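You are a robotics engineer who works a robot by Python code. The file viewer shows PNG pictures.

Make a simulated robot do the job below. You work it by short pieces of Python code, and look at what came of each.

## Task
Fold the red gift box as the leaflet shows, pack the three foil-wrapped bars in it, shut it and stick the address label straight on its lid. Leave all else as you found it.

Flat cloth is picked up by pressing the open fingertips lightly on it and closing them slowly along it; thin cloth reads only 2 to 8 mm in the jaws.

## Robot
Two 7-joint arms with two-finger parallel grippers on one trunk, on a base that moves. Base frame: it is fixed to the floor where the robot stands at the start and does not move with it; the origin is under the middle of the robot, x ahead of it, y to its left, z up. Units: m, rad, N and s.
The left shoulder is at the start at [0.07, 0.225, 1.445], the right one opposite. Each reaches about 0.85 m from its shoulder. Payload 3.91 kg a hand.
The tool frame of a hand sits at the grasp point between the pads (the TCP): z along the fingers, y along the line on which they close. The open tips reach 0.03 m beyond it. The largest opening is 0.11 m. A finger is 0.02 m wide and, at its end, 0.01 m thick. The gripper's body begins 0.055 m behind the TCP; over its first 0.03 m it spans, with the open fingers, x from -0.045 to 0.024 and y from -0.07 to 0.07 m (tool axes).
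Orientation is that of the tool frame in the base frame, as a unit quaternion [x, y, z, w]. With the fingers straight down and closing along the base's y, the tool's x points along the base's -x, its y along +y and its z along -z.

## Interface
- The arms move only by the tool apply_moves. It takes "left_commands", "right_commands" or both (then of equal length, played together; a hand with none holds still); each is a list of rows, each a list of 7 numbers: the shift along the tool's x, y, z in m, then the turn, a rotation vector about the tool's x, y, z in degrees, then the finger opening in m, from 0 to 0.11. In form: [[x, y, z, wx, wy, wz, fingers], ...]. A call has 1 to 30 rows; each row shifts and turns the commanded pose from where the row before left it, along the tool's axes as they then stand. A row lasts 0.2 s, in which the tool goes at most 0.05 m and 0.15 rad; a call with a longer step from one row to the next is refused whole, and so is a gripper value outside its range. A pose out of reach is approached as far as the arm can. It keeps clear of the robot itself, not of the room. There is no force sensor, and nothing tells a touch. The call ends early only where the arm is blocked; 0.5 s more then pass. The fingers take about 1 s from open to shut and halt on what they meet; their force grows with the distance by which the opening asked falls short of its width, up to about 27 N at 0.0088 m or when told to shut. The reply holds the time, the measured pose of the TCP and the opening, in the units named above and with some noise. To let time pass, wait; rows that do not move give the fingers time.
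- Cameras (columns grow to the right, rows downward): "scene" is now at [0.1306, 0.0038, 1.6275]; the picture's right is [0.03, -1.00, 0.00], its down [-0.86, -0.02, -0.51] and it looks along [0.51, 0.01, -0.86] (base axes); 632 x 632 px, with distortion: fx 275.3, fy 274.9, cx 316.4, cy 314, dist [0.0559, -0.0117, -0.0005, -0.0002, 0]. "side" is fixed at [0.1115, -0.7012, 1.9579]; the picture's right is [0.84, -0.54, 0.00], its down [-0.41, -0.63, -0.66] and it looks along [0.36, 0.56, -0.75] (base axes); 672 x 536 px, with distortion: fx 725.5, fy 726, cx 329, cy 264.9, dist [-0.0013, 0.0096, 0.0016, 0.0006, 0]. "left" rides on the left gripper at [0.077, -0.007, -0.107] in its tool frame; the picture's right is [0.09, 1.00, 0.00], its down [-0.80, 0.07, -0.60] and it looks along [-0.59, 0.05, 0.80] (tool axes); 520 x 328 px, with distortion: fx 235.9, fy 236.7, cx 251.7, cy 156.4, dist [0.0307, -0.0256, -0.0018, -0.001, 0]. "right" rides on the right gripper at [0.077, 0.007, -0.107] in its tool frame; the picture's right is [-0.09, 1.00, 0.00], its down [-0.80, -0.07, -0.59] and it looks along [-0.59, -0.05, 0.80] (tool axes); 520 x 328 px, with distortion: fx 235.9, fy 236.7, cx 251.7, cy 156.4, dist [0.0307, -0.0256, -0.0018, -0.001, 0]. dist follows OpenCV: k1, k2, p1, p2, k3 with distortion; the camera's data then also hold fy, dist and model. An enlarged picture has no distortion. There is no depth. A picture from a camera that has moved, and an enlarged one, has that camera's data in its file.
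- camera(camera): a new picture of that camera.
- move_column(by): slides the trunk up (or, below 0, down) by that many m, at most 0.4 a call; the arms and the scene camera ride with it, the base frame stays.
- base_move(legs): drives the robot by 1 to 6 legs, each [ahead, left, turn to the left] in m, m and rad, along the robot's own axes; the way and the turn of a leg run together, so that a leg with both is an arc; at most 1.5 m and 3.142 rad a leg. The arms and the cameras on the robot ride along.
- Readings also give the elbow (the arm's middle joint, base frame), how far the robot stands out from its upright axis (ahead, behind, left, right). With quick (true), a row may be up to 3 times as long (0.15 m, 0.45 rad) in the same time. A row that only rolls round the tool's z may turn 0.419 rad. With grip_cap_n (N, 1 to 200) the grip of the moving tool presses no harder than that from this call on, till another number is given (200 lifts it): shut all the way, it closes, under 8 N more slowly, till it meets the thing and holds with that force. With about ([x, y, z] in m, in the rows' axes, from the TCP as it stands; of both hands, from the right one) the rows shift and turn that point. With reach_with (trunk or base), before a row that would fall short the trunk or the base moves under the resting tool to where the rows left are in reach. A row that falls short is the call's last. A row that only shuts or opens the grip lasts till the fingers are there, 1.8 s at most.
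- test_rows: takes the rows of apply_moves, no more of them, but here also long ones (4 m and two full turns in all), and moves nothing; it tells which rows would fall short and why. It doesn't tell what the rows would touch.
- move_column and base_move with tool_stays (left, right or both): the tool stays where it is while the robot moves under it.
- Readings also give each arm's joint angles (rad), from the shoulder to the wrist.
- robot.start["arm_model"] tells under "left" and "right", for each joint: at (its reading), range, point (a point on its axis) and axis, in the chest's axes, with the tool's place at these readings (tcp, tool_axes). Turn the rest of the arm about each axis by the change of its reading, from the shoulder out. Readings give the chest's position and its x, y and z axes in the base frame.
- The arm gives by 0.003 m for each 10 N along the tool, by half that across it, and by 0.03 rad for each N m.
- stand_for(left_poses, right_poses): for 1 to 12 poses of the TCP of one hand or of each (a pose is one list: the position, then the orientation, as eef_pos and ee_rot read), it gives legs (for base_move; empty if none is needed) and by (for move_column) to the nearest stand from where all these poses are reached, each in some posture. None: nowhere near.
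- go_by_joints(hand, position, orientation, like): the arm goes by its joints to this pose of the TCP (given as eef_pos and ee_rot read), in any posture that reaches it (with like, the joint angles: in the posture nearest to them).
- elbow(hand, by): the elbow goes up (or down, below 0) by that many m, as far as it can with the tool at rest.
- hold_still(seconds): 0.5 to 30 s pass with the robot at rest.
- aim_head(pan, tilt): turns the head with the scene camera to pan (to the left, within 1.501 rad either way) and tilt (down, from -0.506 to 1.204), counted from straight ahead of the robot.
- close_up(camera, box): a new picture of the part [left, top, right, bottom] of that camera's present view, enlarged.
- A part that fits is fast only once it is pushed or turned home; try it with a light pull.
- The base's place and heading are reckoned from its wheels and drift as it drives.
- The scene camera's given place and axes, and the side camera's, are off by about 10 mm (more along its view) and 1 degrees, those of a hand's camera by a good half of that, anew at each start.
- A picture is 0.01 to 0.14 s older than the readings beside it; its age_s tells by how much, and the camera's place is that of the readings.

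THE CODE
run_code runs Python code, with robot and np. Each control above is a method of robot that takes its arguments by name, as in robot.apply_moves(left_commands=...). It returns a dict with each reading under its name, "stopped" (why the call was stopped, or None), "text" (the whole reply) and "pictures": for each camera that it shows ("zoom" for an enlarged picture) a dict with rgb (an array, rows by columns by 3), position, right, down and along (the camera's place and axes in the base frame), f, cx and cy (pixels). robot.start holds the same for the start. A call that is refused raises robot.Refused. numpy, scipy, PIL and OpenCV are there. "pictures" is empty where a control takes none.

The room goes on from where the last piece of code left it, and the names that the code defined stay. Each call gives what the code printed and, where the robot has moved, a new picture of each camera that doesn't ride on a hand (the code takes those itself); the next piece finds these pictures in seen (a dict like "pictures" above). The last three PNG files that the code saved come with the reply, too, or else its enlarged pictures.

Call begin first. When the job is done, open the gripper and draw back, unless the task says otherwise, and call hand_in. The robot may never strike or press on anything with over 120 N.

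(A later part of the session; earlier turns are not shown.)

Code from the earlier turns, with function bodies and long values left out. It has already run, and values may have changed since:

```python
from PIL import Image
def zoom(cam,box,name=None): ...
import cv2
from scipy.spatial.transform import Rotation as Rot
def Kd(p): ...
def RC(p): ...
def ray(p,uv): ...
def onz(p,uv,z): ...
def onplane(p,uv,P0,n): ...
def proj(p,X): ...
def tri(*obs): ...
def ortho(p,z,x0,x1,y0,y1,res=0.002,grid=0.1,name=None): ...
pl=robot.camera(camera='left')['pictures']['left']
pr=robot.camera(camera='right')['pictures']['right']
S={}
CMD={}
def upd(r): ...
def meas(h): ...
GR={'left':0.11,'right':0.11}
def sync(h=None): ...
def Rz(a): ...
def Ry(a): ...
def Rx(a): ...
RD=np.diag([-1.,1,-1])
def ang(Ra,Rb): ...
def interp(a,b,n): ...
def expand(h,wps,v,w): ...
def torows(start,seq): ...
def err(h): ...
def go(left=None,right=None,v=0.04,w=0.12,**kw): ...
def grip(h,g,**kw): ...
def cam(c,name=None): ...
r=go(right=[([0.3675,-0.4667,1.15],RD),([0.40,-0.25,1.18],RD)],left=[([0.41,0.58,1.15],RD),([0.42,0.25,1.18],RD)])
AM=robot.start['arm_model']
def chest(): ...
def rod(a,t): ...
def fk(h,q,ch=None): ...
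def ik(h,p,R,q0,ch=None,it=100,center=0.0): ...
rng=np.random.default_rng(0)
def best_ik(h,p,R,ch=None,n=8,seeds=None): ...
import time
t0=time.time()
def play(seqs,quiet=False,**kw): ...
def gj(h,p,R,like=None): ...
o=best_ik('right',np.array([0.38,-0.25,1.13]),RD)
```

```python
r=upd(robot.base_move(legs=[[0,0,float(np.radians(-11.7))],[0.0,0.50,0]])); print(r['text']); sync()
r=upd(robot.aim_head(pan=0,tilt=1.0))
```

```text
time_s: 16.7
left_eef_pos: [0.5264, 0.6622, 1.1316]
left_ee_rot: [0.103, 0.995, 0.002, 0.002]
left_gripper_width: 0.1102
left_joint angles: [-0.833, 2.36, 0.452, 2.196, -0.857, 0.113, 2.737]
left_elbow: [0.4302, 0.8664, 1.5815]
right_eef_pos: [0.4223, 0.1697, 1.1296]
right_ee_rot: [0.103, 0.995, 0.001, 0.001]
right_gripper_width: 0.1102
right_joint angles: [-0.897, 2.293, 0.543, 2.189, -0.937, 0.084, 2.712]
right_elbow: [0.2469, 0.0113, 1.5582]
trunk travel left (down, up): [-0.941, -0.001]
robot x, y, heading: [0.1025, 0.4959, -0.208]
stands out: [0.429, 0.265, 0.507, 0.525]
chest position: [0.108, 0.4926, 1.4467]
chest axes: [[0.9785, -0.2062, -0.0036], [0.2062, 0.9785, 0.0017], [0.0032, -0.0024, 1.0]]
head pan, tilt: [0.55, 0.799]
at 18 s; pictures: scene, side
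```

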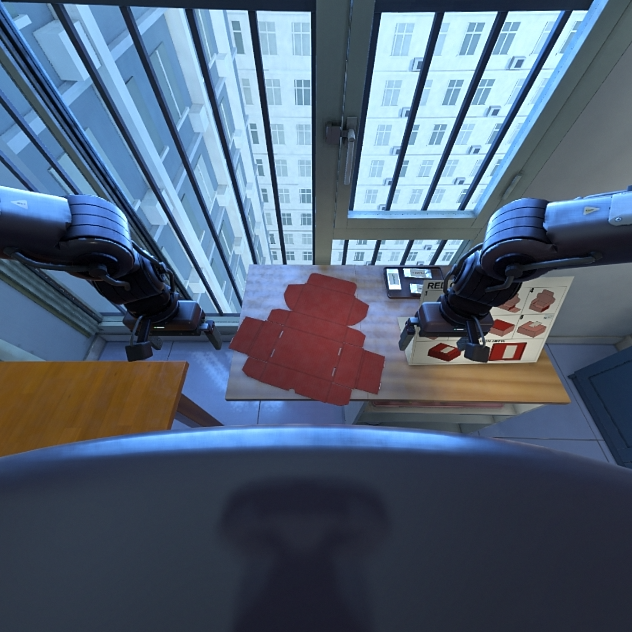

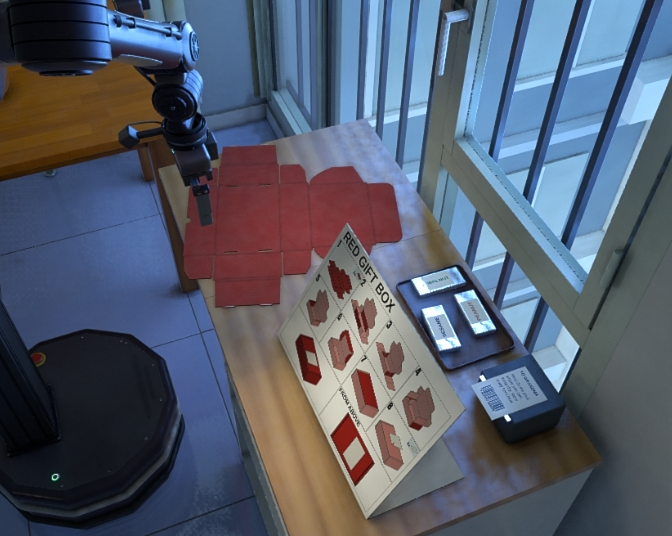

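```python
TW=Rot.from_euler('z',-0.208).as_matrix()
def meas(h): return TW.T@np.array(S[h+'_eef_pos'],float),TW.T@Rot.from_quat(S[h+'_ee_rot']).as_matrix()
def chest(): return TW.T@np.array(S['chest position'],float),TW.T@np.array(S['chest axes'],float).T
CAL={}  # camera -> (dt in camera axes, rotvec in camera axes)
def toW(p,c):
    q=dict(p); q['cam']=c
    for k in ['position','right','down','along']: q[k]=TW.T@np.array(p[k],float)
    q['raw']=(q['position'].copy(),RC(q))
    if c in ('left','right'): q['tool']=meas(c); q['width']=S[c+'_gripper_width']
    return recal(q)
def recal(q,cal=None):
    cal=cal if cal is not None else CAL.get(q['cam'])
    if cal is None: return q
    q=dict(q); p0,R0=q['raw']; R=R0@Rot.from_rotvec(cal[3:6]).as_matrix()
    q['position']=p0+R0@cal[:3]; q['right'],q['down'],q['along']=R.T
    return q
def cam(c,name=None):
    p=toW(robot.camera(camera=c)['pictures'][c],c)
    if name: Image.fromarray(p['rgb']).save(name)
    return p
def zoom(c,box,name=None):
    p=toW(robot.close_up(camera=c,box=[float(x) for x in box])['pictures']['zoom'],c)
    if name: Image.fromarray(p['rgb']).save(name)
    return p
def gj(h,p,R,like=None):
    kw={} if like is None else {'like':[float(x) for x in like]}
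    r=upd(robot.go_by_joints(hand=h,position=[float(x) for x in TW@np.array(p)],orientation=[float(x) for x in Rot.from_matrix(TW@R).as_quat()],**kw))
    if r['stopped']: print('STOPPED',r['stopped'],r['text'])
    sync(h); print(h,meas(h)[0],S[h+'_joint angles'],'elbow',TW.T@S[h+'_elbow']); return r
def wait(t=0.5): return upd(robot.hold_still(seconds=t))
sync(); print(CMD)
zsc=zoom('scene',[215,255,405,415],'a.png')
go(left=[([0.42,0.72,1.08],RD)],right=[([0.40,0.36,1.10],RD)])
r=upd(robot.move_column(by=-0.10)); sync(); print(CMD,S['chest position'])
pl=cam('left');pr=cam('right')
Image.fromarray(np.vstack([pl['rgb'],pr['rgb']])).resize((780,984)).save('c.png')
```

```text
{'left': (array([0.3785, 0.7588, 1.1313]), array([[-1.    , -0.0017,  0.0018],
       [-0.0017,  1.    ,  0.0022],
       [-0.0018,  0.0022, -1.    ]])), 'right': (array([0.3776, 0.256 , 1.1294]), array([[-1.    , -0.0017,  0.002 ],
       [-0.0017,  1.    ,  0.0002],
       [-0.002 ,  0.0002, -1.    ]]))}
STOPPED None
time_s: 19.9
left_eef_pos: [0.5604, 0.6169, 1.0771]
left_ee_rot: [0.103, 0.995, 0.001, 0.001]
left_gripper_width: 0.1102
left_joint angles: [-1.138, 2.513, 0.623, 1.972, -0.822, 0.073, 2.775]
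left_elbow: [0.479, 0.8163, 1.5335]
right_eef_pos: [0.4627, 0.2571, 1.1059]
right_ee_rot: [0.104, 0.995, 0.001, 0.002]
right_gripper_width: 0.1102
right_joint angles: [-1.143, 2.564, 0.778, 2.063, -0.923, 0.068, 2.937]
right_elbow: [0.3291, 0.0637, 1.5405]
right hand out of reach, approached as far as the arm can: row 3 (row 3: joint 1, 2 at its end (1 is at the shoulder); short by 0.015 m and 0.0 rad)
left joints allow a turn about the tool's z of: [5.76, -0.175]
right joints allow a turn about the tool's z of: [0.0, -5.934]
trunk travel left (down, up): [-0.941, -0.001]
robot x, y, heading: [0.1025, 0.4961, -0.208]
stands out: [0.469, 0.265, 0.471, 0.454]
chest position: [0.107, 0.4942, 1.4451]
chest axes: [[0.9785, -0.2061, -0.0038], [0.2061, 0.9785, -0.0003], [0.0038, -0.0005, 1.0]]
head pan, tilt: [0.0, 0.998]
left err [ 0.0009 -0.0007 -0.0029] [ 0.1258 -0.102   0.0974]
right err [-0.0004 -0.0129  0.0059] [ 0.1377 -0.216  -0.0166]
Traceback (most recent call last):
  File "code12", line 34, in <module>
    go(left=[([0.42,0.72,1.08],RD)],right=[([0.40,0.36,1.10],RD)])
    ~~^^^^^^^^^^^^^^^^^^^^^^^^^^^^^^^^^^^^^^^^^^^^^^^^^^^^^^^^^^^^
  File "code7", line 58, in go
    return play(seqs,**kw)
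  File "code10", line 15, in play
    raise RuntimeError('stopped')
RuntimeError: stopped
at 20 s; pictures: scene, side, a.png
```

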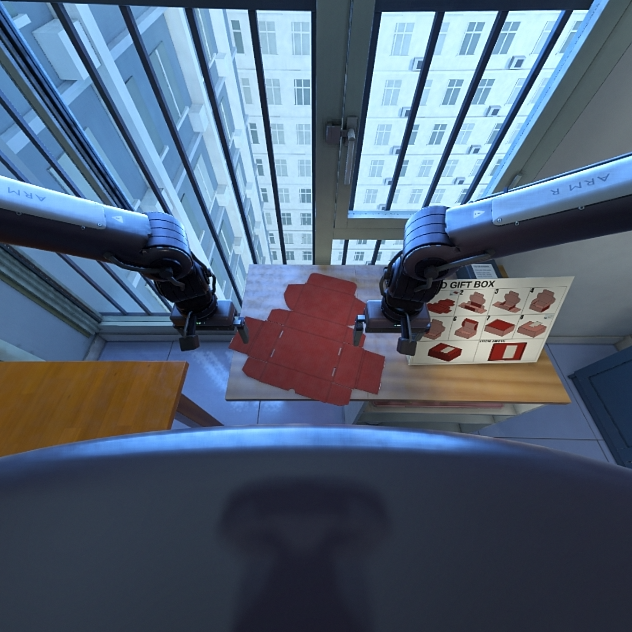

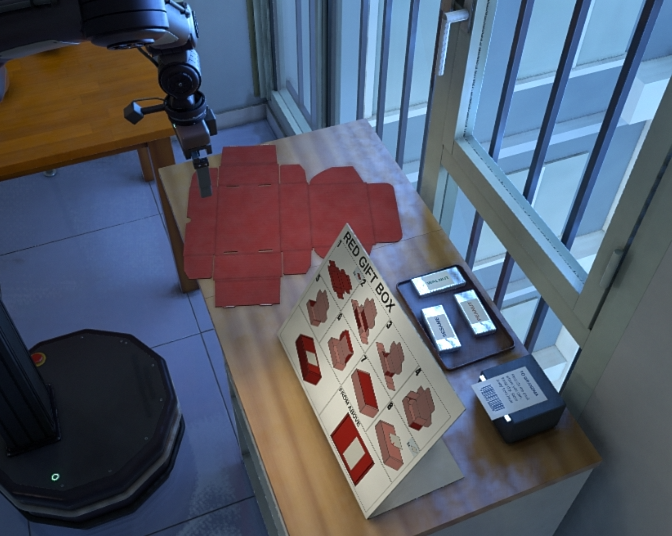

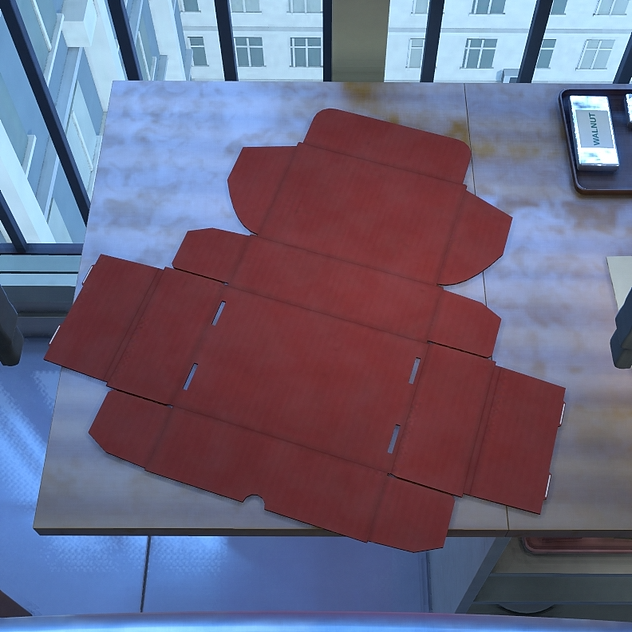

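```python
def family(h,p,R,ch=None,n=14):
    out=[]; m=AM[h]
    for k in range(n):
        q0=rng.uniform(m['rg'][:,0]*0.7,m['rg'][:,1]*0.8)
        q,e,mg,pts=ik(h,np.array(p,float),R,q0,ch,it=40)
        if e<1e-3: out.append((pts[3][2],mg,q,pts[3]))
    out.sort(key=lambda x:x[0]); return out
for hz in [1.36,1.28]:
  ch=(np.array([0.003,0.506,hz]),np.eye(3))
  for p in [[0.48,0.45,0.82],[0.48,0.40,0.97]]:
    print(hz,p)
    for z,mg,q,el in family('right',p,RD,ch,24): print('  %.2f'%mg,np.round(q,2),np.round(el,2))
```

```text
1.36 [0.48, 0.45, 0.82]
  0.33 [ 0.23 -0.07 -0.38  1.21 -0.17 -1.45  0.55] [0.16 0.31 1.07]
  0.26 [ 0.21 -0.14 -0.39  1.19  0.36 -1.44  0.06] [0.15 0.33 1.08]
  0.42 [ 0.36  0.02 -0.42  1.09 -0.84 -1.35  1.22] [0.19 0.28 1.09]
  0.09 [ 0.27 -0.31 -0.29  1.06  0.94 -1.31 -0.55] [0.16 0.38 1.09]
  0.07 [ 0.27 -0.33 -0.26  1.05  0.98 -1.29 -0.61] [0.16 0.38 1.09]
  0.02 [ 0.3  -0.38 -0.19  1.02  1.06 -1.23 -0.73] [0.17 0.39 1.1 ]
  0.26 [ 0.75  0.18 -1.08  0.95 -1.21 -0.78  1.98] [0.28 0.24 1.15]
  0.41 [ 1.12  0.17 -1.84  1.02 -1.05 -0.21  2.42] [0.34 0.25 1.23]
1.36 [0.48, 0.4, 0.97]
  0.13 [ 0.2  -0.04 -0.31  1.68  0.08 -1.88  0.24] [0.15 0.3  1.07]
  0.05 [ 0.23 -0.3   0.08  1.6  -0.93 -1.96  0.87] [0.15 0.37 1.09]
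  0.02 [ 0.39  0.15 -0.7   1.57  1.04 -1.99 -0.37] [0.2  0.25 1.09]
  0.03 [ 1.25  0.48 -1.53  1.48 -1.44 -0.27  2.55] [0.33 0.16 1.27]
  0.03 [ 1.25  0.48 -1.54  1.48 -1.43 -0.27  2.55] [0.33 0.16 1.28]
  0.05 [ 1.27  0.48 -1.57  1.48 -1.42 -0.25  2.56] [0.33 0.16 1.28]
  0.12 [ 1.35  0.47 -1.68  1.5  -1.35 -0.18  2.59] [0.34 0.16 1.3 ]
  0.14 [ 1.38  0.47 -1.73  1.51 -1.32 -0.15  2.6 ] [0.34 0.16 1.31]
  0.25 [ 1.5   0.44 -1.9   1.53 -1.22 -0.05  2.66] [0.35 0.17 1.33]
1.28 [0.48, 0.45, 0.82]
  0.33 [ 0.21 -0.07 -0.44  1.45  0.22 -1.68  0.23] [0.15 0.31 0.99]
  0.30 [ 0.21 -0.1  -0.29  1.44 -0.36 -1.68  0.67] [0.15 0.32 0.99]
  0.33 [ 0.22 -0.07 -0.48  1.44  0.39 -1.68  0.09] [0.15 0.31 0.99]
  0.33 [ 0.23 -0.07 -0.51  1.43  0.5  -1.68  0.01] [0.16 0.31 0.99]
  0.29 [ 0.22 -0.12 -0.26  1.43 -0.51 -1.68  0.78] [0.15 0.32 0.99]
  0.32 [ 0.27 -0.08 -0.57  1.38  0.8  -1.69 -0.23] [0.17 0.31 1.  ]
  0.24 [ 0.3  -0.16 -0.13  1.31 -1.07 -1.7   1.24] [0.17 0.33 1.  ]
  0.24 [ 0.32 -0.16 -0.11  1.28 -1.17 -1.7   1.33] [0.18 0.33 1.01]
  0.02 [ 0.4  -0.14 -0.65  1.19  1.44 -1.71 -0.79] [0.2  0.33 1.01]
  0.08 [ 1.03  0.28 -1.39  1.21 -1.39 -0.49  2.4 ] [0.32 0.21 1.13]
  0.10 [ 1.06  0.29 -1.45  1.22 -1.36 -0.44  2.42] [0.33 0.21 1.14]
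  0.11 [ 1.07  0.29 -1.46  1.22 -1.35 -0.43  2.43] [0.33 0.21 1.14]
  0.16 [ 1.13  0.29 -1.57  1.24 -1.31 -0.35  2.47] [0.33 0.21 1.16]
  0.16 [ 1.14  0.29 -1.58  1.24 -1.3  -0.34  2.48] [0.34 0.21 1.16]
1.28 [0.48, 0.4, 0.97]
  0.02 [ 1.54  0.5  -1.69  1.62 -1.45 -0.03  2.69] [0.34 0.15 1.27]
  0.02 [ 1.54  0.5  -1.69  1.62 -1.44 -0.03  2.69] [0.34 0.15 1.27]
  0.04 [ 1.57  0.5  -1.72  1.62 -1.42 -0.01  2.7 ] [0.34 0.15 1.28]
  0.04 [ 1.57  0.5  -1.72  1.62 -1.42 -0.01  2.7 ] [0.34 0.15 1.28]
at 20 s; pictures: none, as the robot has not moved
```

```python
QN=np.array([0.3,0.1,-0.3,1.4,0.0,-1.7,0.3])
def natural(h,p,R,ch=None):
    q,e,mg,pts=ik(h,np.array(p,float),R,QN,ch,it=60,center=0.3); return q,e,mg
for h,p in [('left',[0.42,0.68,1.0]),('right',[0.42,0.36,1.0])]:
    q,e,mg=natural(h,p,RD); print(q,e,mg)
    gj(h,p,RD,q)
pl=cam('left');pr=cam('right')
Image.fromarray(np.vstack([pl['rgb'],pr['rgb']])).resize((780,984)).save('c.png')
```

```text
[-0.0632  0.0493 -0.2036  1.8241  0.1987 -1.7545  0.0108] 1.6473645404253932e-07 0.25258199187575925
Traceback (most recent call last):
  File "code14", line 7, in <module>
    gj(h,p,RD,q)
    ~~^^^^^^^^^^
  File "code12", line 28, in gj
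    r=upd(robot.go_by_joints(hand=h,position=[float(x) for x in TW@np.array(p)],orientation=[float(x) for x in Rot.from_matrix(TW@R).as_quat()],**kw))
          ~~~~~~~~~~~~~~~~~~^^^^^^^^^^^^^^^^^^^^^^^^^^^^^^^^^^^^^^^^^^^^^^^^^^^^^^^^^^^^^^^^^^^^^^^^^^^^^^^^^^^^^^^^^^^^^^^^^^^^^^^^^^^^^^^^^^^^^^^^^
Refused: it found no way there; nothing moved
at 20 s; pictures: scene, side
```

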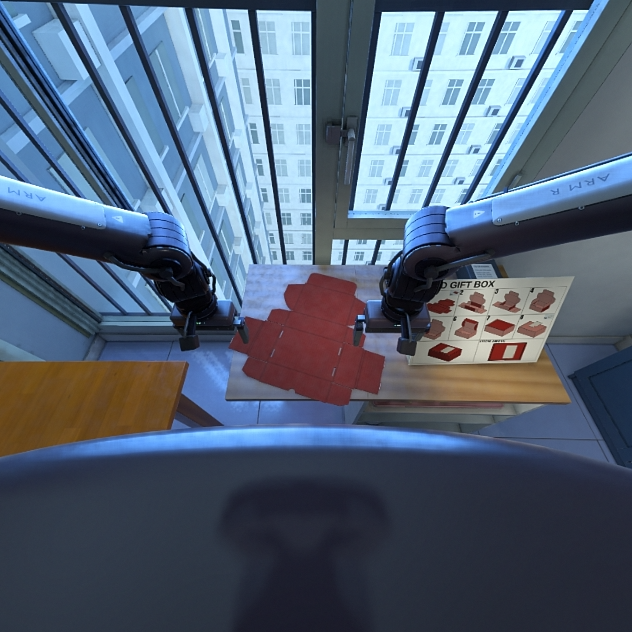

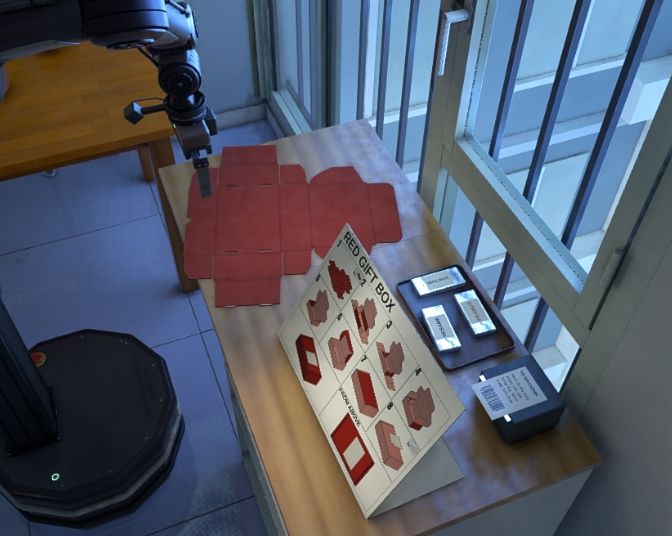

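```python
def jpath(h,q1,n=8,q0=None):
    q0=np.array(S[h+'_joint angles']) if q0 is None else q0
    for i in range(n+1):
        q=q0+(q1-q0)*i/n; p,R,pts,_=fk(h,q); print(np.round(p,2),np.round(R[:,2],2),np.round(pts[3],2))
ql,_,_=natural('left',[0.42,0.72,1.0],RD); qr,_,_=natural('right',[0.42,0.34,1.0],RD)
jpath('left',ql); print(); jpath('right',qr)
```

```text
[0.42 0.72 1.08] [ 0.01  0.   -1.  ] [0.3  0.9  1.54]
[0.49 0.8  1.11] [ 0.35 -0.02 -0.94] [0.23 0.96 1.53]
[0.53 0.89 1.15] [ 0.6   0.09 -0.8 ] [0.16 1.01 1.5 ]
[0.52 0.98 1.16] [ 0.7   0.29 -0.66] [0.09 1.03 1.44]
[0.49 1.04 1.14] [ 0.64  0.48 -0.6 ] [0.04 1.02 1.37]
[0.45 1.04 1.09] [ 0.48  0.59 -0.65] [0.01 0.98 1.29]
[0.42 0.99 1.03] [ 0.29  0.54 -0.79] [0.01 0.91 1.22]
[0.41 0.87 0.99] [ 0.13  0.33 -0.94] [0.03 0.83 1.17]
[0.42 0.72 1.  ] [-0.  0. -1.] [0.06 0.74 1.14]

[0.4  0.35 1.11] [ 0.01  0.01 -1.  ] [0.31 0.13 1.54]
[0.49 0.26 1.14] [ 0.34  0.05 -0.94] [0.24 0.05 1.54]
[0.53 0.15 1.17] [ 0.6  -0.05 -0.79] [0.17 0.   1.51]
[0.53 0.06 1.18] [ 0.71 -0.25 -0.66] [ 0.1  -0.02  1.45]
[ 0.49 -0.01  1.15] [ 0.66 -0.45 -0.6 ] [ 0.04 -0.01  1.37]
[ 0.45 -0.01  1.09] [ 0.5  -0.56 -0.66] [0.01 0.03 1.29]
[0.42 0.05 1.02] [ 0.31 -0.52 -0.8 ] [0.01 0.09 1.22]
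[0.42 0.18 0.98] [ 0.14 -0.31 -0.94] [0.03 0.17 1.17]
[0.42 0.34 1.  ] [-0.  0. -1.] [0.07 0.27 1.14]
at 20 s; pictures: none, as the robot has not moved
```

```python
def gjpath(h,q1,n=4):
    q0=np.array(S[h+'_joint angles'])
    for i in range(1,n+1):
        q=q0+(q1-q0)*i/n; p,R,_,_=fk(h,q); gj(h,p,R,q)
gjpath('left',ql); gjpath('right',qr)
pl=cam('left');pr=cam('right')
Image.fromarray(np.vstack([pl['rgb'],pr['rgb']])).resize((780,984)).save('c.png')
```

```text
left [0.528  0.8937 1.1492] [-0.826, 1.887, 0.407, 1.967, -0.574, -0.394, 2.063] elbow [0.1507 1.015  1.4997]
left [0.4903 1.0377 1.1391] [-0.586, 1.211, 0.281, 1.913, -0.309, -0.857, 1.262] elbow [0.028  1.0146 1.3506]
left [0.4174 0.9856 1.0319] [-0.367, 0.672, 0.101, 1.897, -0.089, -1.304, 0.656] elbow [0.0004 0.9194 1.2224]
Traceback (most recent call last):
  File "code16", line 6, in <module>
    gjpath('left',ql); gjpath('right',qr)
    ~~~~~~^^^^^^^^^^^
  File "code16", line 5, in gjpath
    q=q0+(q1-q0)*i/n; p,R,_,_=fk(h,q); gj(h,p,R,q)
                                       ~~^^^^^^^^^
  File "code12", line 28, in gj
    r=upd(robot.go_by_joints(hand=h,position=[float(x) for x in TW@np.array(p)],orientation=[float(x) for x in Rot.from_matrix(TW@R).as_quat()],**kw))
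          ~~~~~~~~~~~~~~~~~~^^^^^^^^^^^^^^^^^^^^^^^^^^^^^^^^^^^^^^^^^^^^^^^^^^^^^^^^^^^^^^^^^^^^^^^^^^^^^^^^^^^^^^^^^^^^^^^^^^^^^^^^^^^^^^^^^^^^^^^^^
Refused: it found no way there; nothing moved
at 26 s; pictures: scene, side
```

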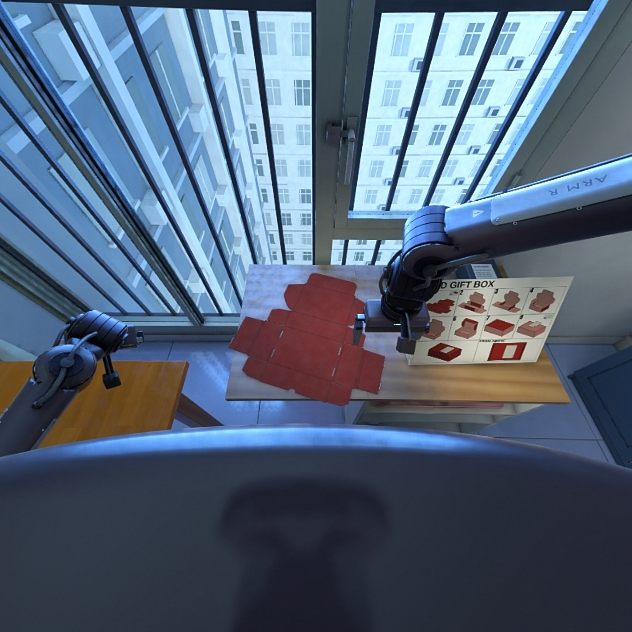

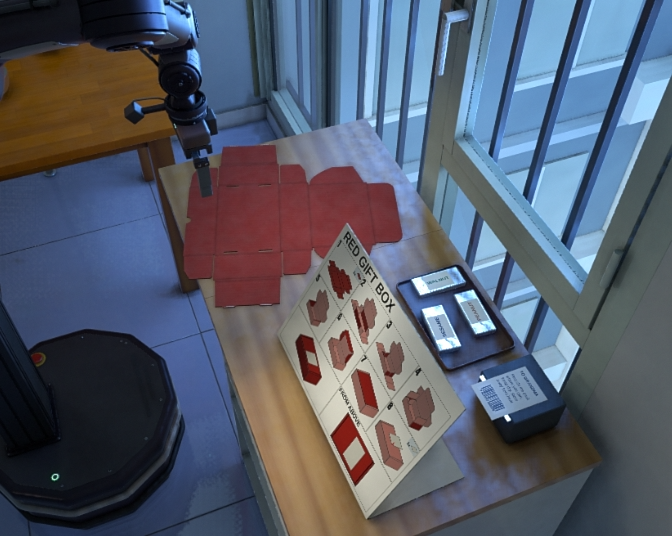

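```python
def st(h): print(h,np.round(S[h+'_joint angles'],2),'elbow',TW.T@S[h+'_elbow'],'chest z',S['chest position'][2])
sync()
go(left=[([0.45,0.72,0.99],RD)]); st('left')
q0=np.array(S['right_joint angles'])
for i in range(1,4):
    q=q0+(qr-q0)*i/4*0.95; p,R,_,_=fk('right',q); gj('right',p,R,q)
go(right=[([0.40,0.2,1.0],RD),([0.45,0.36,0.99],RD)]); st('right')
pl=cam('left');pr=cam('right')
Image.fromarray(np.vstack([pl['rgb'],pr['rgb']])).resize((780,984)).save('c.png')
```

```text
left pos [0.4534 0.7194 0.9896] err mm [ 3.4 -0.6 -0.4] deg [0.  0.  0.3] w 0.1102 t 29.4
left [ 0.07 -0.12  0.22  1.66 -0.78 -1.76  0.57] elbow [0.1089 0.6981 1.1505] chest z 1.4465
right [0.5327 0.1596 1.1672] [-0.857, 1.962, 0.51, 2.002, -0.654, -0.353, 2.239] elbow [0.1736 0.0093 1.5128]
right [ 0.5025 -0.0028  1.1552] [-0.628, 1.333, 0.323, 1.948, -0.415, -0.801, 1.534] elbow [ 0.0472 -0.0082  1.3834]
right [0.4289 0.0207 1.0414] [-0.384, 0.766, 0.087, 1.901, -0.15, -1.236, 0.88] elbow [0.0063 0.0713 1.2377]
right pos [0.4496 0.3612 0.9881] err mm [-0.4  1.2 -1.9] deg [-0.1 -0.   0.2] w 0.1102 t 42.2
right [ 1.09  0.61 -1.54  1.54 -1.3  -0.38  2.44] elbow [0.301  0.1264 1.3286] chest z 1.4442
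at 42 s; pictures: scene, side, c.png
```

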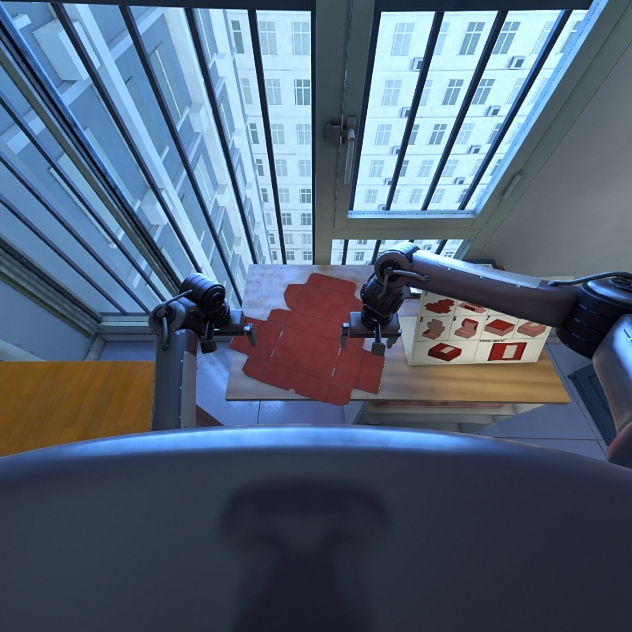

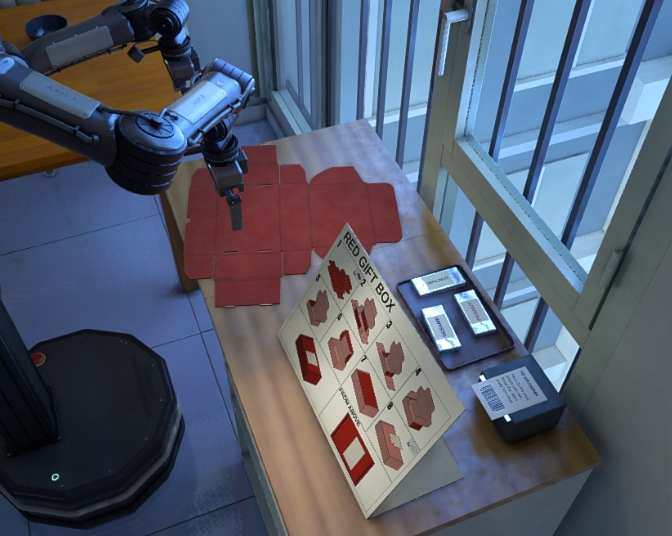

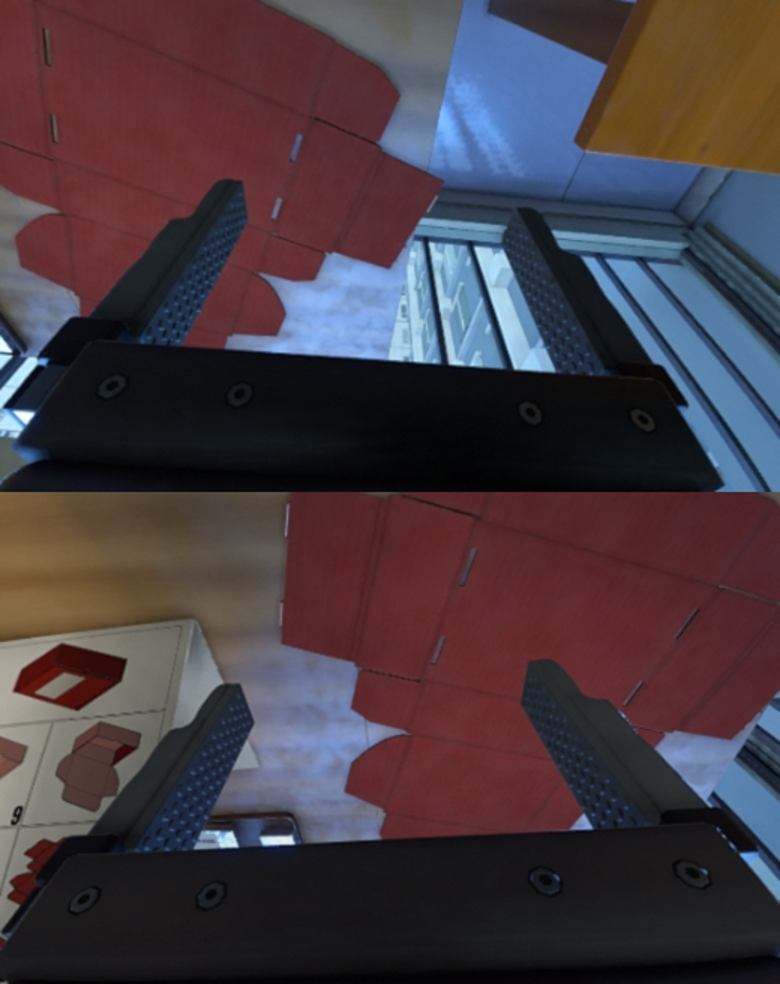

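```python
def gj(h,p,R,like=None):
    kw={} if like is None else {'like':[float(x) for x in like]}
    r=upd(robot.go_by_joints(hand=h,position=[float(x) for x in TW@np.array(p)],orientation=[float(x) for x in Rot.from_matrix(TW@R).as_quat()],**kw))
    if r['stopped']: print('STOPPED',r['stopped'],r['text']); sync(h); raise RuntimeError('stopped')
    CMD[h]=(np.array(p,float),R); print(h,meas(h)[0],'err',np.round(err(h)[0]*1000,1),np.round(err(h)[1],2)); return r
def reset_cmd(h):
    p,R=meas(h); gj(h,p,R,S[h+'_joint angles'])
def test(left=None,right=None,v=0.1,w=0.3):
    a={}
    for h,wps in (('left',left),('right',right)):
        if wps is not None: a[h]=expand(h,wps,v,w)
    n=max(len(s) for s in a.values())
    r=robot.test_rows(**{h+'_commands':torows(CMD[h],s+[s[-1]]*(n-len(s))) for h,s in a.items()})
    print(r['text']); return r
r=upd(robot.move_column(by=-0.06)); sync()
reset_cmd('left'); reset_cmd('right')
VL=[([0.38,0.66,0.95],RD),([0.45,0.62,0.88],Rz(-25)@RD),([0.56,0.68,0.93],Rz(-70)@RD),([0.58,0.62,0.93],Rz(-20)@RD),([0.42,0.60,0.92],Ry(-20)@Rz(15)@RD)]
test(left=VL)
```

```text
left [0.4539 0.7219 0.9294] err [-0.6  0.5 -0.3] [ 0.11  0.01 -0.11]
right [0.4495 0.3605 0.9299] err [-0.1 -0.2  0.5] [0. 0. 0.]
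every row is in reach
at 46 s; pictures: scene, side
```

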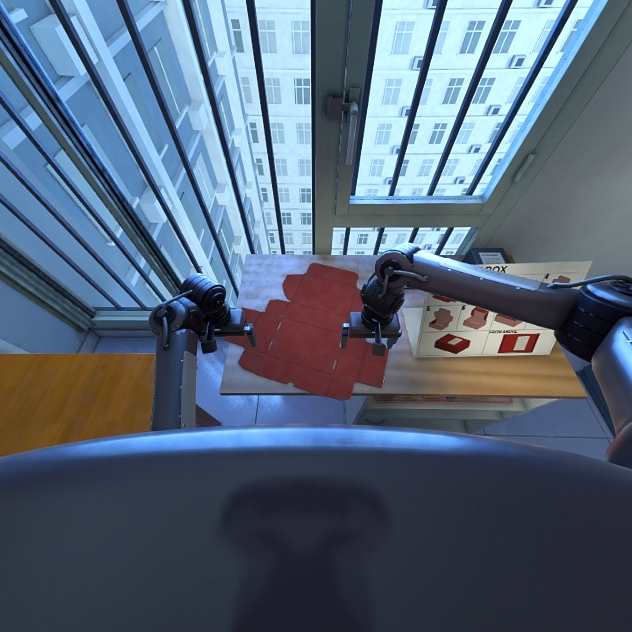

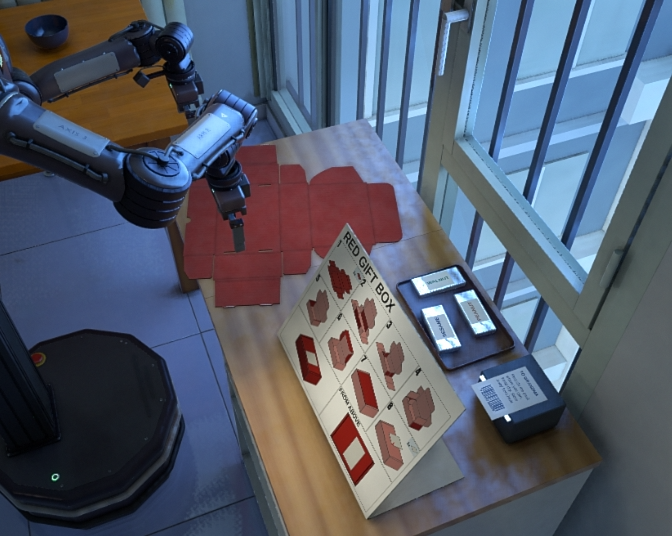

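```python
def hview(h):
    wait(0.5); return zoom(h,[0,0,520,328])
VIEWS=[]
go(right=[([0.40,0.30,0.95],RD)])
for v in VL:
    go(left=[v]); wait(0.5); VIEWS.append(cam('left'))
go(left=[([0.42,0.76,0.95],RD)])
VR=[([0.38,0.38,0.95],RD),([0.42,0.42,0.88],Rz(25)@RD),([0.50,0.36,0.93],Rz(60)@RD),([0.56,0.42,0.93],Rz(10)@RD),([0.42,0.44,0.92],Ry(-20)@Rz(-15)@RD)]
test(right=VR)
for v in VR:
    go(right=[v]); wait(0.5); VIEWS.append(cam('right'))
go(right=[([0.40,0.27,0.95],RD)])
st('left');st('right')
Image.fromarray(np.vstack([np.hstack([VIEWS[i]['rgb'],VIEWS[i+5]['rgb']]) for i in range(5)])).save('a.png')
wait(0.5); zsc2=zoom('scene',[205,240,405,410],'b.png')
```

```text
right pos [0.4004 0.2991 0.9503] err mm [ 0.4 -0.9  0.3] deg [-0.1 -0.1  0.2] w 0.1102 t 47.3
left pos [0.3815 0.6599 0.9514] err mm [ 1.5 -0.1  1.4] deg [-0.   0.   0.3] w 0.1102 t 48.4
left pos [0.45   0.6204 0.8806] err mm [-0.   0.4  0.6] deg [ 0.4  0.1 -0.1] w 0.1102 t 50.2
left pos [0.5595 0.6802 0.9274] err mm [-0.5  0.2 -2.6] deg [ 0.   0.3 -0.1] w 0.1102 t 52.5
left pos [0.5784 0.6206 0.9294] err mm [-1.6  0.6 -0.6] deg [-0.1 -0.1 -0. ] w 0.1102 t 55.0
left pos [0.418  0.5996 0.917 ] err mm [-2.  -0.4 -3. ] deg [0.  0.1 0.1] w 0.1102 t 57.2
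left pos [0.4205 0.7632 0.9491] err mm [ 0.5  3.2 -0.9] deg [-0. -0. -0.] w 0.1102 t 61.6
every row is in reach
right pos [0.379  0.3802 0.9496] err mm [-1.   0.2 -0.4] deg [-0.1 -0.   0.2] w 0.1102 t 62.9
right pos [0.4209 0.4213 0.8815] err mm [0.9 1.3 1.5] deg [0.1 0.  0.1] w 0.1102 t 65.1
right pos [0.4989 0.3609 0.9313] err mm [-1.1  0.9  1.3] deg [0.1 0.1 0.3] w 0.1102 t 67.2
right pos [0.5579 0.4205 0.9283] err mm [-2.1  0.5 -1.7] deg [-0.2  0.1  0.1] w 0.1102 t 69.8
right pos [0.4197 0.4396 0.9202] err mm [-0.3 -0.4  0.2] deg [ 0.1  0.1 -0.1] w 0.1102 t 71.8
right pos [0.3986 0.2688 0.9493] err mm [-1.4 -1.2 -0.7] deg [ 0.4 -0.1  0.2] w 0.1102 t 74.3
left [ 1.22  0.96 -1.7   1.76 -1.19 -0.27  2.33] elbow [0.2431 0.968  1.3204] chest z 1.3864
right [ 1.05  0.96 -1.51  1.83 -1.27 -0.37  2.36] elbow [0.2299 0.0452 1.2949] chest z 1.3864
at 75 s; pictures: scene, side, a.png, b.png
```

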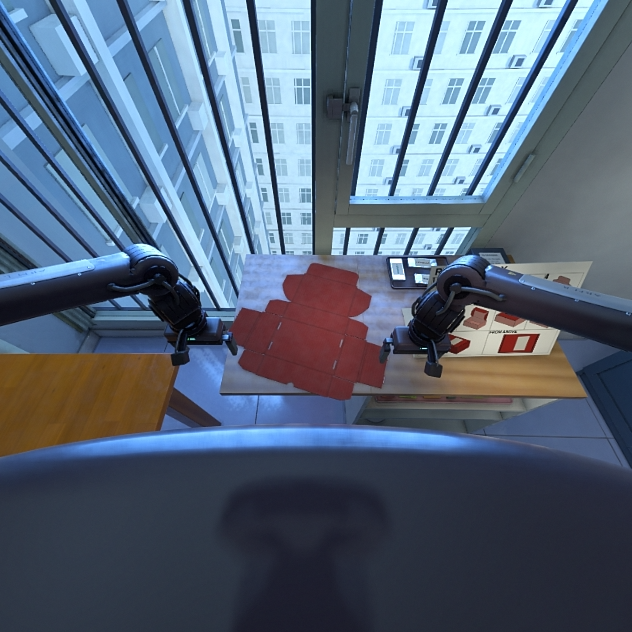

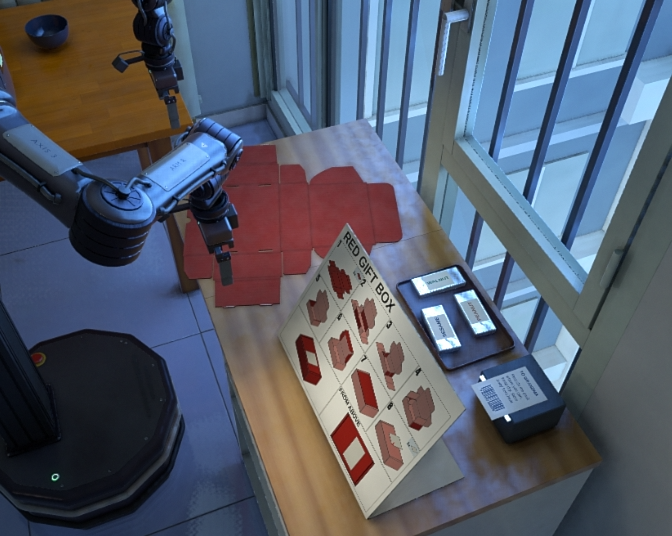

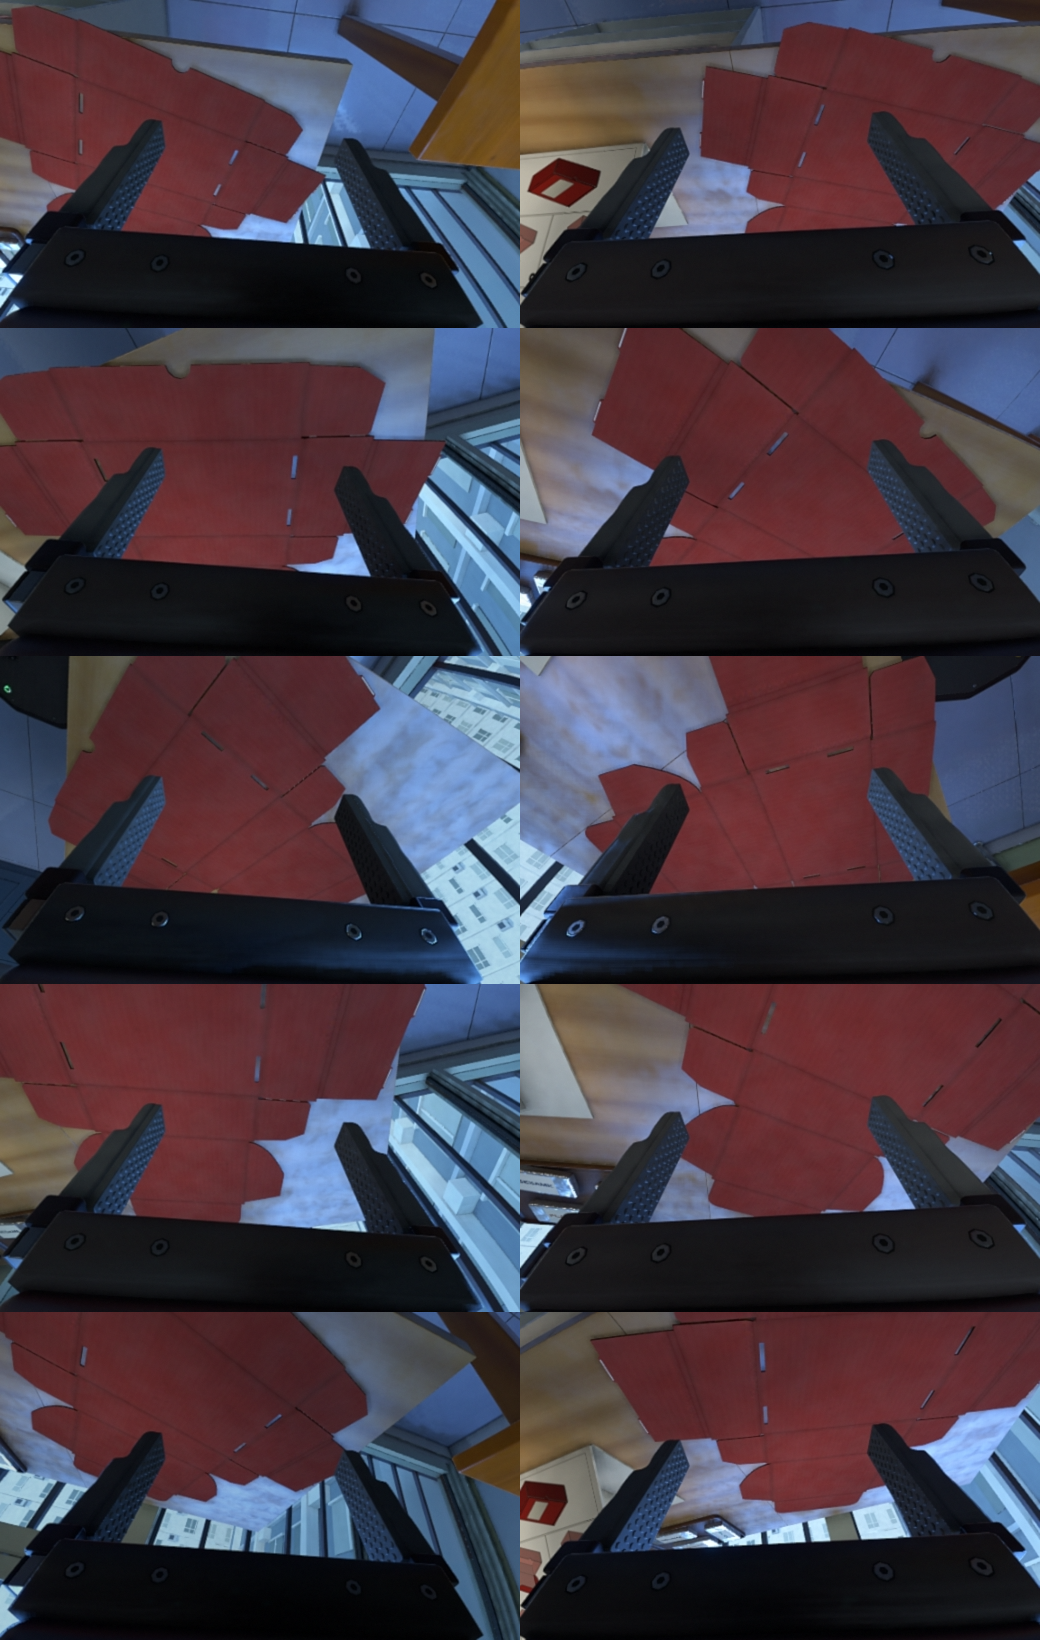

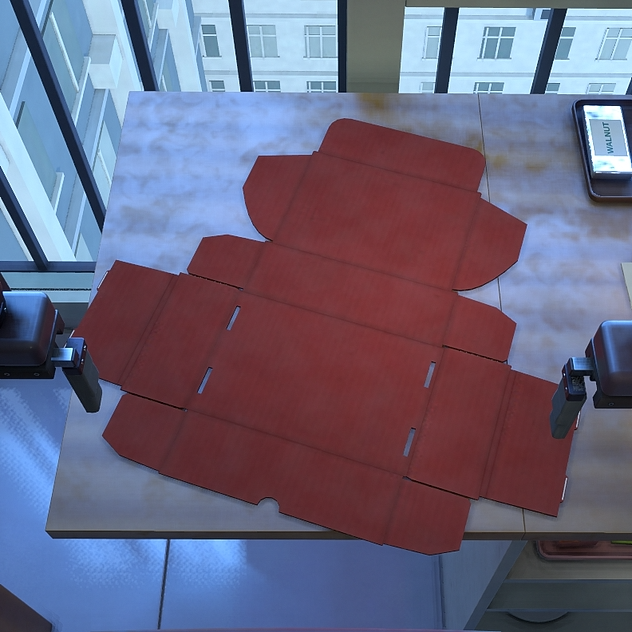

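```python
from scipy.optimize import least_squares
from scipy.spatial import cKDTree
from scipy import ndimage as ndi
def redmask(p,up=1):
    im=p['rgb'].astype(np.float32)
    if up>1: im=cv2.resize(im,None,fx=up,fy=up,interpolation=cv2.INTER_CUBIC)
    im=cv2.GaussianBlur(im,(0,0),0.6*up)
    r=(im[...,0]-im[...,1])/(im[...,0]+im[...,1]+10)
    return r,im
def fingermask(p):
    im=cv2.GaussianBlur(p['rgb'].astype(np.float32),(0,0),1)
    return im
FM={}
for h,vs in (('left',VIEWS[:5]),('right',VIEWS[5:])):
    m=np.zeros((328,520),np.uint8)
    if h=='left': polys=[[(0,270),(50,200),(105,140),(145,112),(170,116),(172,155),(135,228),(365,238),(328,160),(335,132),(360,132),(400,170),(465,245),(520,328),(0,328)]]
    else: polys=[[(0,290),(30,222),(110,155),(145,122),(170,122),(178,155),(145,228),(380,218),(340,140),(346,105),(372,105),(420,138),(485,205),(520,250),(520,328),(0,328)]]
    for pp in polys: cv2.fillPoly(m,[np.array(pp)],1)
    FM[h]=cv2.dilate(m,np.ones((5,5),np.uint8))>0
def edgepts(p,up=3,step=4):
    r,im=redmask(p,up); m=(r>0.25).astype(np.uint8)
    m=cv2.morphologyEx(m,cv2.MORPH_CLOSE,np.ones((2*up+1,2*up+1),np.uint8))
    cs,_=cv2.findContours(m,cv2.RETR_EXTERNAL,cv2.CHAIN_APPROX_NONE)
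    c=max(cs,key=cv2.contourArea)[:,0,:].astype(float); c=(c+0.5)/up-0.5
    H,Wd=p['rgb'].shape[:2]
    ok=(c[:,0]>3)&(c[:,0]<Wd-4)&(c[:,1]>3)&(c[:,1]<H-4)
    if p['cam'] in FM and 'dist' in p: ok&=~FM[p['cam']][c[:,1].astype(int).clip(0,H-1),c[:,0].astype(int).clip(0,Wd-1)]
    return c[ok][::step]
def onz_many(p,uv,z):
    K,d=Kd(p); n=cv2.undistortPoints(np.array(uv,float).reshape(-1,1,2),K,d)[:,0]
    v=np.c_[n,np.ones(len(n))]@RC(p).T; o=np.array(p['position']); return o+v*((z-o[2])/v[:,2])[:,None]
REF=edgepts(zsc,3,1); EP=[edgepts(v,3,12) for v in VIEWS]
def resid(x,ret=False):
    cal={'left':x[0:6],'right':x[6:12],'scene':x[12:18]}; z=x[18]
    ref=onz_many(recal(zsc,cal['scene']),REF,z)[:,:2]; ref=ndi.gaussian_filter1d(ref,3,axis=0,mode='wrap'); t=cKDTree(ref)
    tg=np.roll(ref,-5,0)-np.roll(ref,5,0); nr=np.c_[tg[:,1],-tg[:,0]]; nr/=np.linalg.norm(nr,axis=1)[:,None]+1e-12
    out=[];Ps=[]
    for v,e in zip(VIEWS,EP):
        P=onz_many(recal(v,cal[v['cam']]),e,z); dist=np.linalg.norm(P-v['position'],axis=1)
        d,i=t.query(P[:,:2]); s=np.sum((P[:,:2]-ref[i])*nr[i],1)
        out.append((s-x[19])/0.001*0.3/dist*0.4); Ps.append(P)
    if ret: return ref,Ps,out
    pri=np.r_[x[0:3]/0.005,x[3:6]/0.009,x[6:9]/0.005,x[9:12]/0.009,x[12:15]/0.01,x[15:18]/0.017,x[19]/0.001]
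    return np.r_[np.concatenate(out),pri]
x0=np.zeros(20); x0[18]=0.78
for fs in [4,1,0.4]:
    sol=least_squares(resid,x0,loss='soft_l1',f_scale=fs,x_scale=0.005,diff_step=None,max_nfev=40); x0=sol.x
    print(np.round(x0,4),np.median(np.abs(sol.fun)))
ref,Ps,out=resid(x0,True)
im=np.full((900,900,3),255,np.uint8)
def px(P): return (int((0.8-P[1])*1500),int((0.92-P[0])*1500))
for P in ref: cv2.circle(im,px(P),0,(0,0,0))
for k,PP in enumerate(Ps):
    for P in PP: cv2.circle(im,px(P),1,(255,0,0) if k<5 else (0,0,255))
Image.fromarray(im).save('a.png')
```

```text
[ 0.0046 -0.0116  0.0079 -0.009  -0.0109 -0.0141  0.0002 -0.0107  0.0163 -0.0094 -0.011   0.001   0.0015  0.0157 -0.0029  0.0064  0.0139 -0.0009  0.7467
 -0.0008] 0.22891318670186608
[ 0.0024 -0.01    0.005  -0.0118 -0.0064 -0.0164  0.     -0.0081  0.0134 -0.0107 -0.0086 -0.0007  0.0017  0.0123 -0.0044  0.0049  0.013  -0.0032  0.7517
 -0.0008] 0.14989691622531084
[ 0.0021 -0.0097  0.0046 -0.0121 -0.006  -0.0167  0.     -0.0077  0.013  -0.0108 -0.0084 -0.0009  0.0014  0.0114 -0.0044  0.0044  0.0133 -0.0035  0.7525
 -0.0007] 0.14455060695562785
at 75 s; pictures: a.png
```

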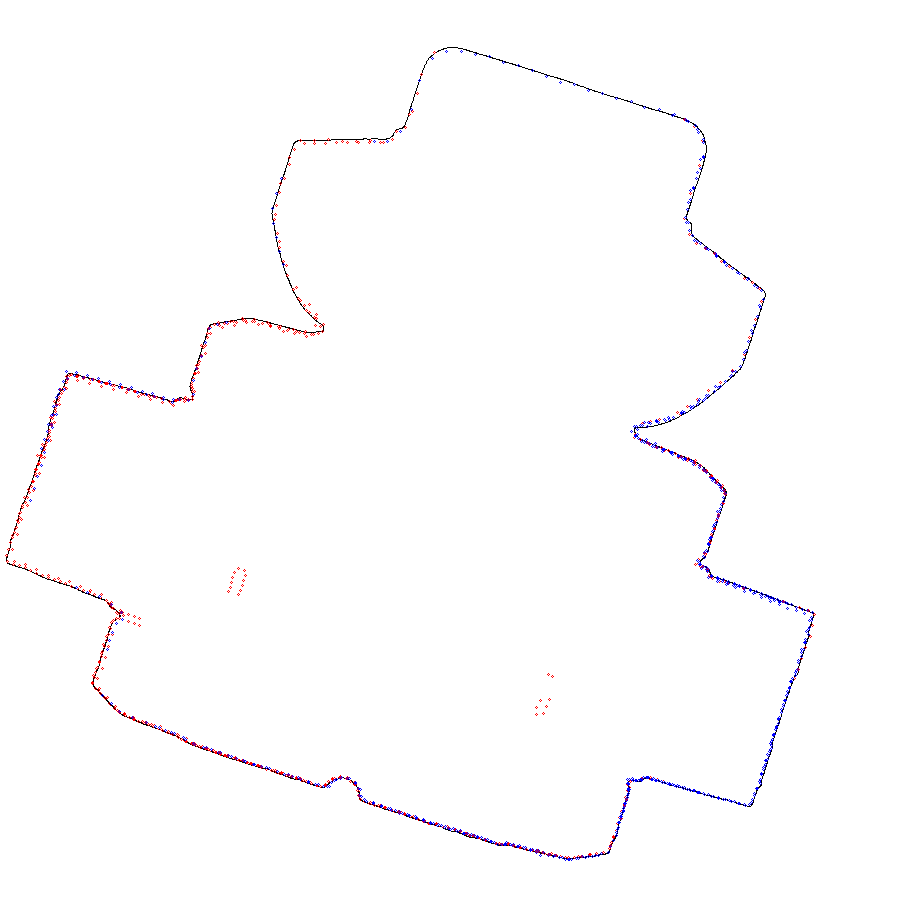

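```python
def mean_meas(h,n=1):
    return meas(h)[0]
def probe(h,d=(0,0,-1),step=0.002,maxd=0.06,thr=0.0018,verbose=True,back=0.0):
    d=np.array(d,float); d/=np.linalg.norm(d); wait(0.5); e0=err(h)[0]@d; log=[]
    for i in range(int(maxd/step)):
        p=CMD[h][0]+d*step
        go(**{h:[(p,None),(p,None)]},quiet=True); e=err(h)[0]@d-e0; log.append((round(float(meas(h)[0]@d),4),round(float(e*1000),1)))
        if e<-thr: break
    if verbose: print(h,'e0 %.1f'%(e0*1000),log[-6:])
    return meas(h)[0]
go(left=[([0.42,0.72,0.86],RD,0.0),([0.41,0.72,0.822],RD,0.0)])
pL=probe('left'); print(pL)
go(left=[([0.41,0.72,0.83],RD),([0.535,0.56,0.83],RD),([0.535,0.56,pL[2]+0.012],RD)])
pL2=probe('left',step=0.001); print(pL2)
cam('left','a.png')
go(left=[([0.535,0.56,0.85],RD),([0.45,0.74,0.88],RD)])
```

```text
left pos [0.41   0.72   0.8231] err mm [-0.  -0.   1.1] deg [0.3 0.  0.1] w 0.0013 t 76.1
left e0 -1.3 [(-0.7848, 2.5), (-0.7842, 1.1), (-0.7814, 1.9), (-0.7805, 0.8), (-0.7805, -1.2), (-0.7805, -3.2)]
[0.4103 0.7188 0.7805]
left pos [0.5376 0.5587 0.7903] err mm [ 2.6 -1.3 -2.2] deg [-0.1  0.1 -0. ] w 0.0 t 92.2
left e0 2.5 [(-0.786, -1.0), (-0.7842, -0.2), (-0.7838, -0.8), (-0.7825, -0.5), (-0.7825, -1.5), (-0.7825, -2.5)]
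[0.5368 0.5583 0.7825]
left pos [0.4479 0.7399 0.8809] err mm [-2.1 -0.1  0.9] deg [-0.2  0.1 -0. ] w 0.0 t 102.5
at 102 s; pictures: scene, side, a.png
```

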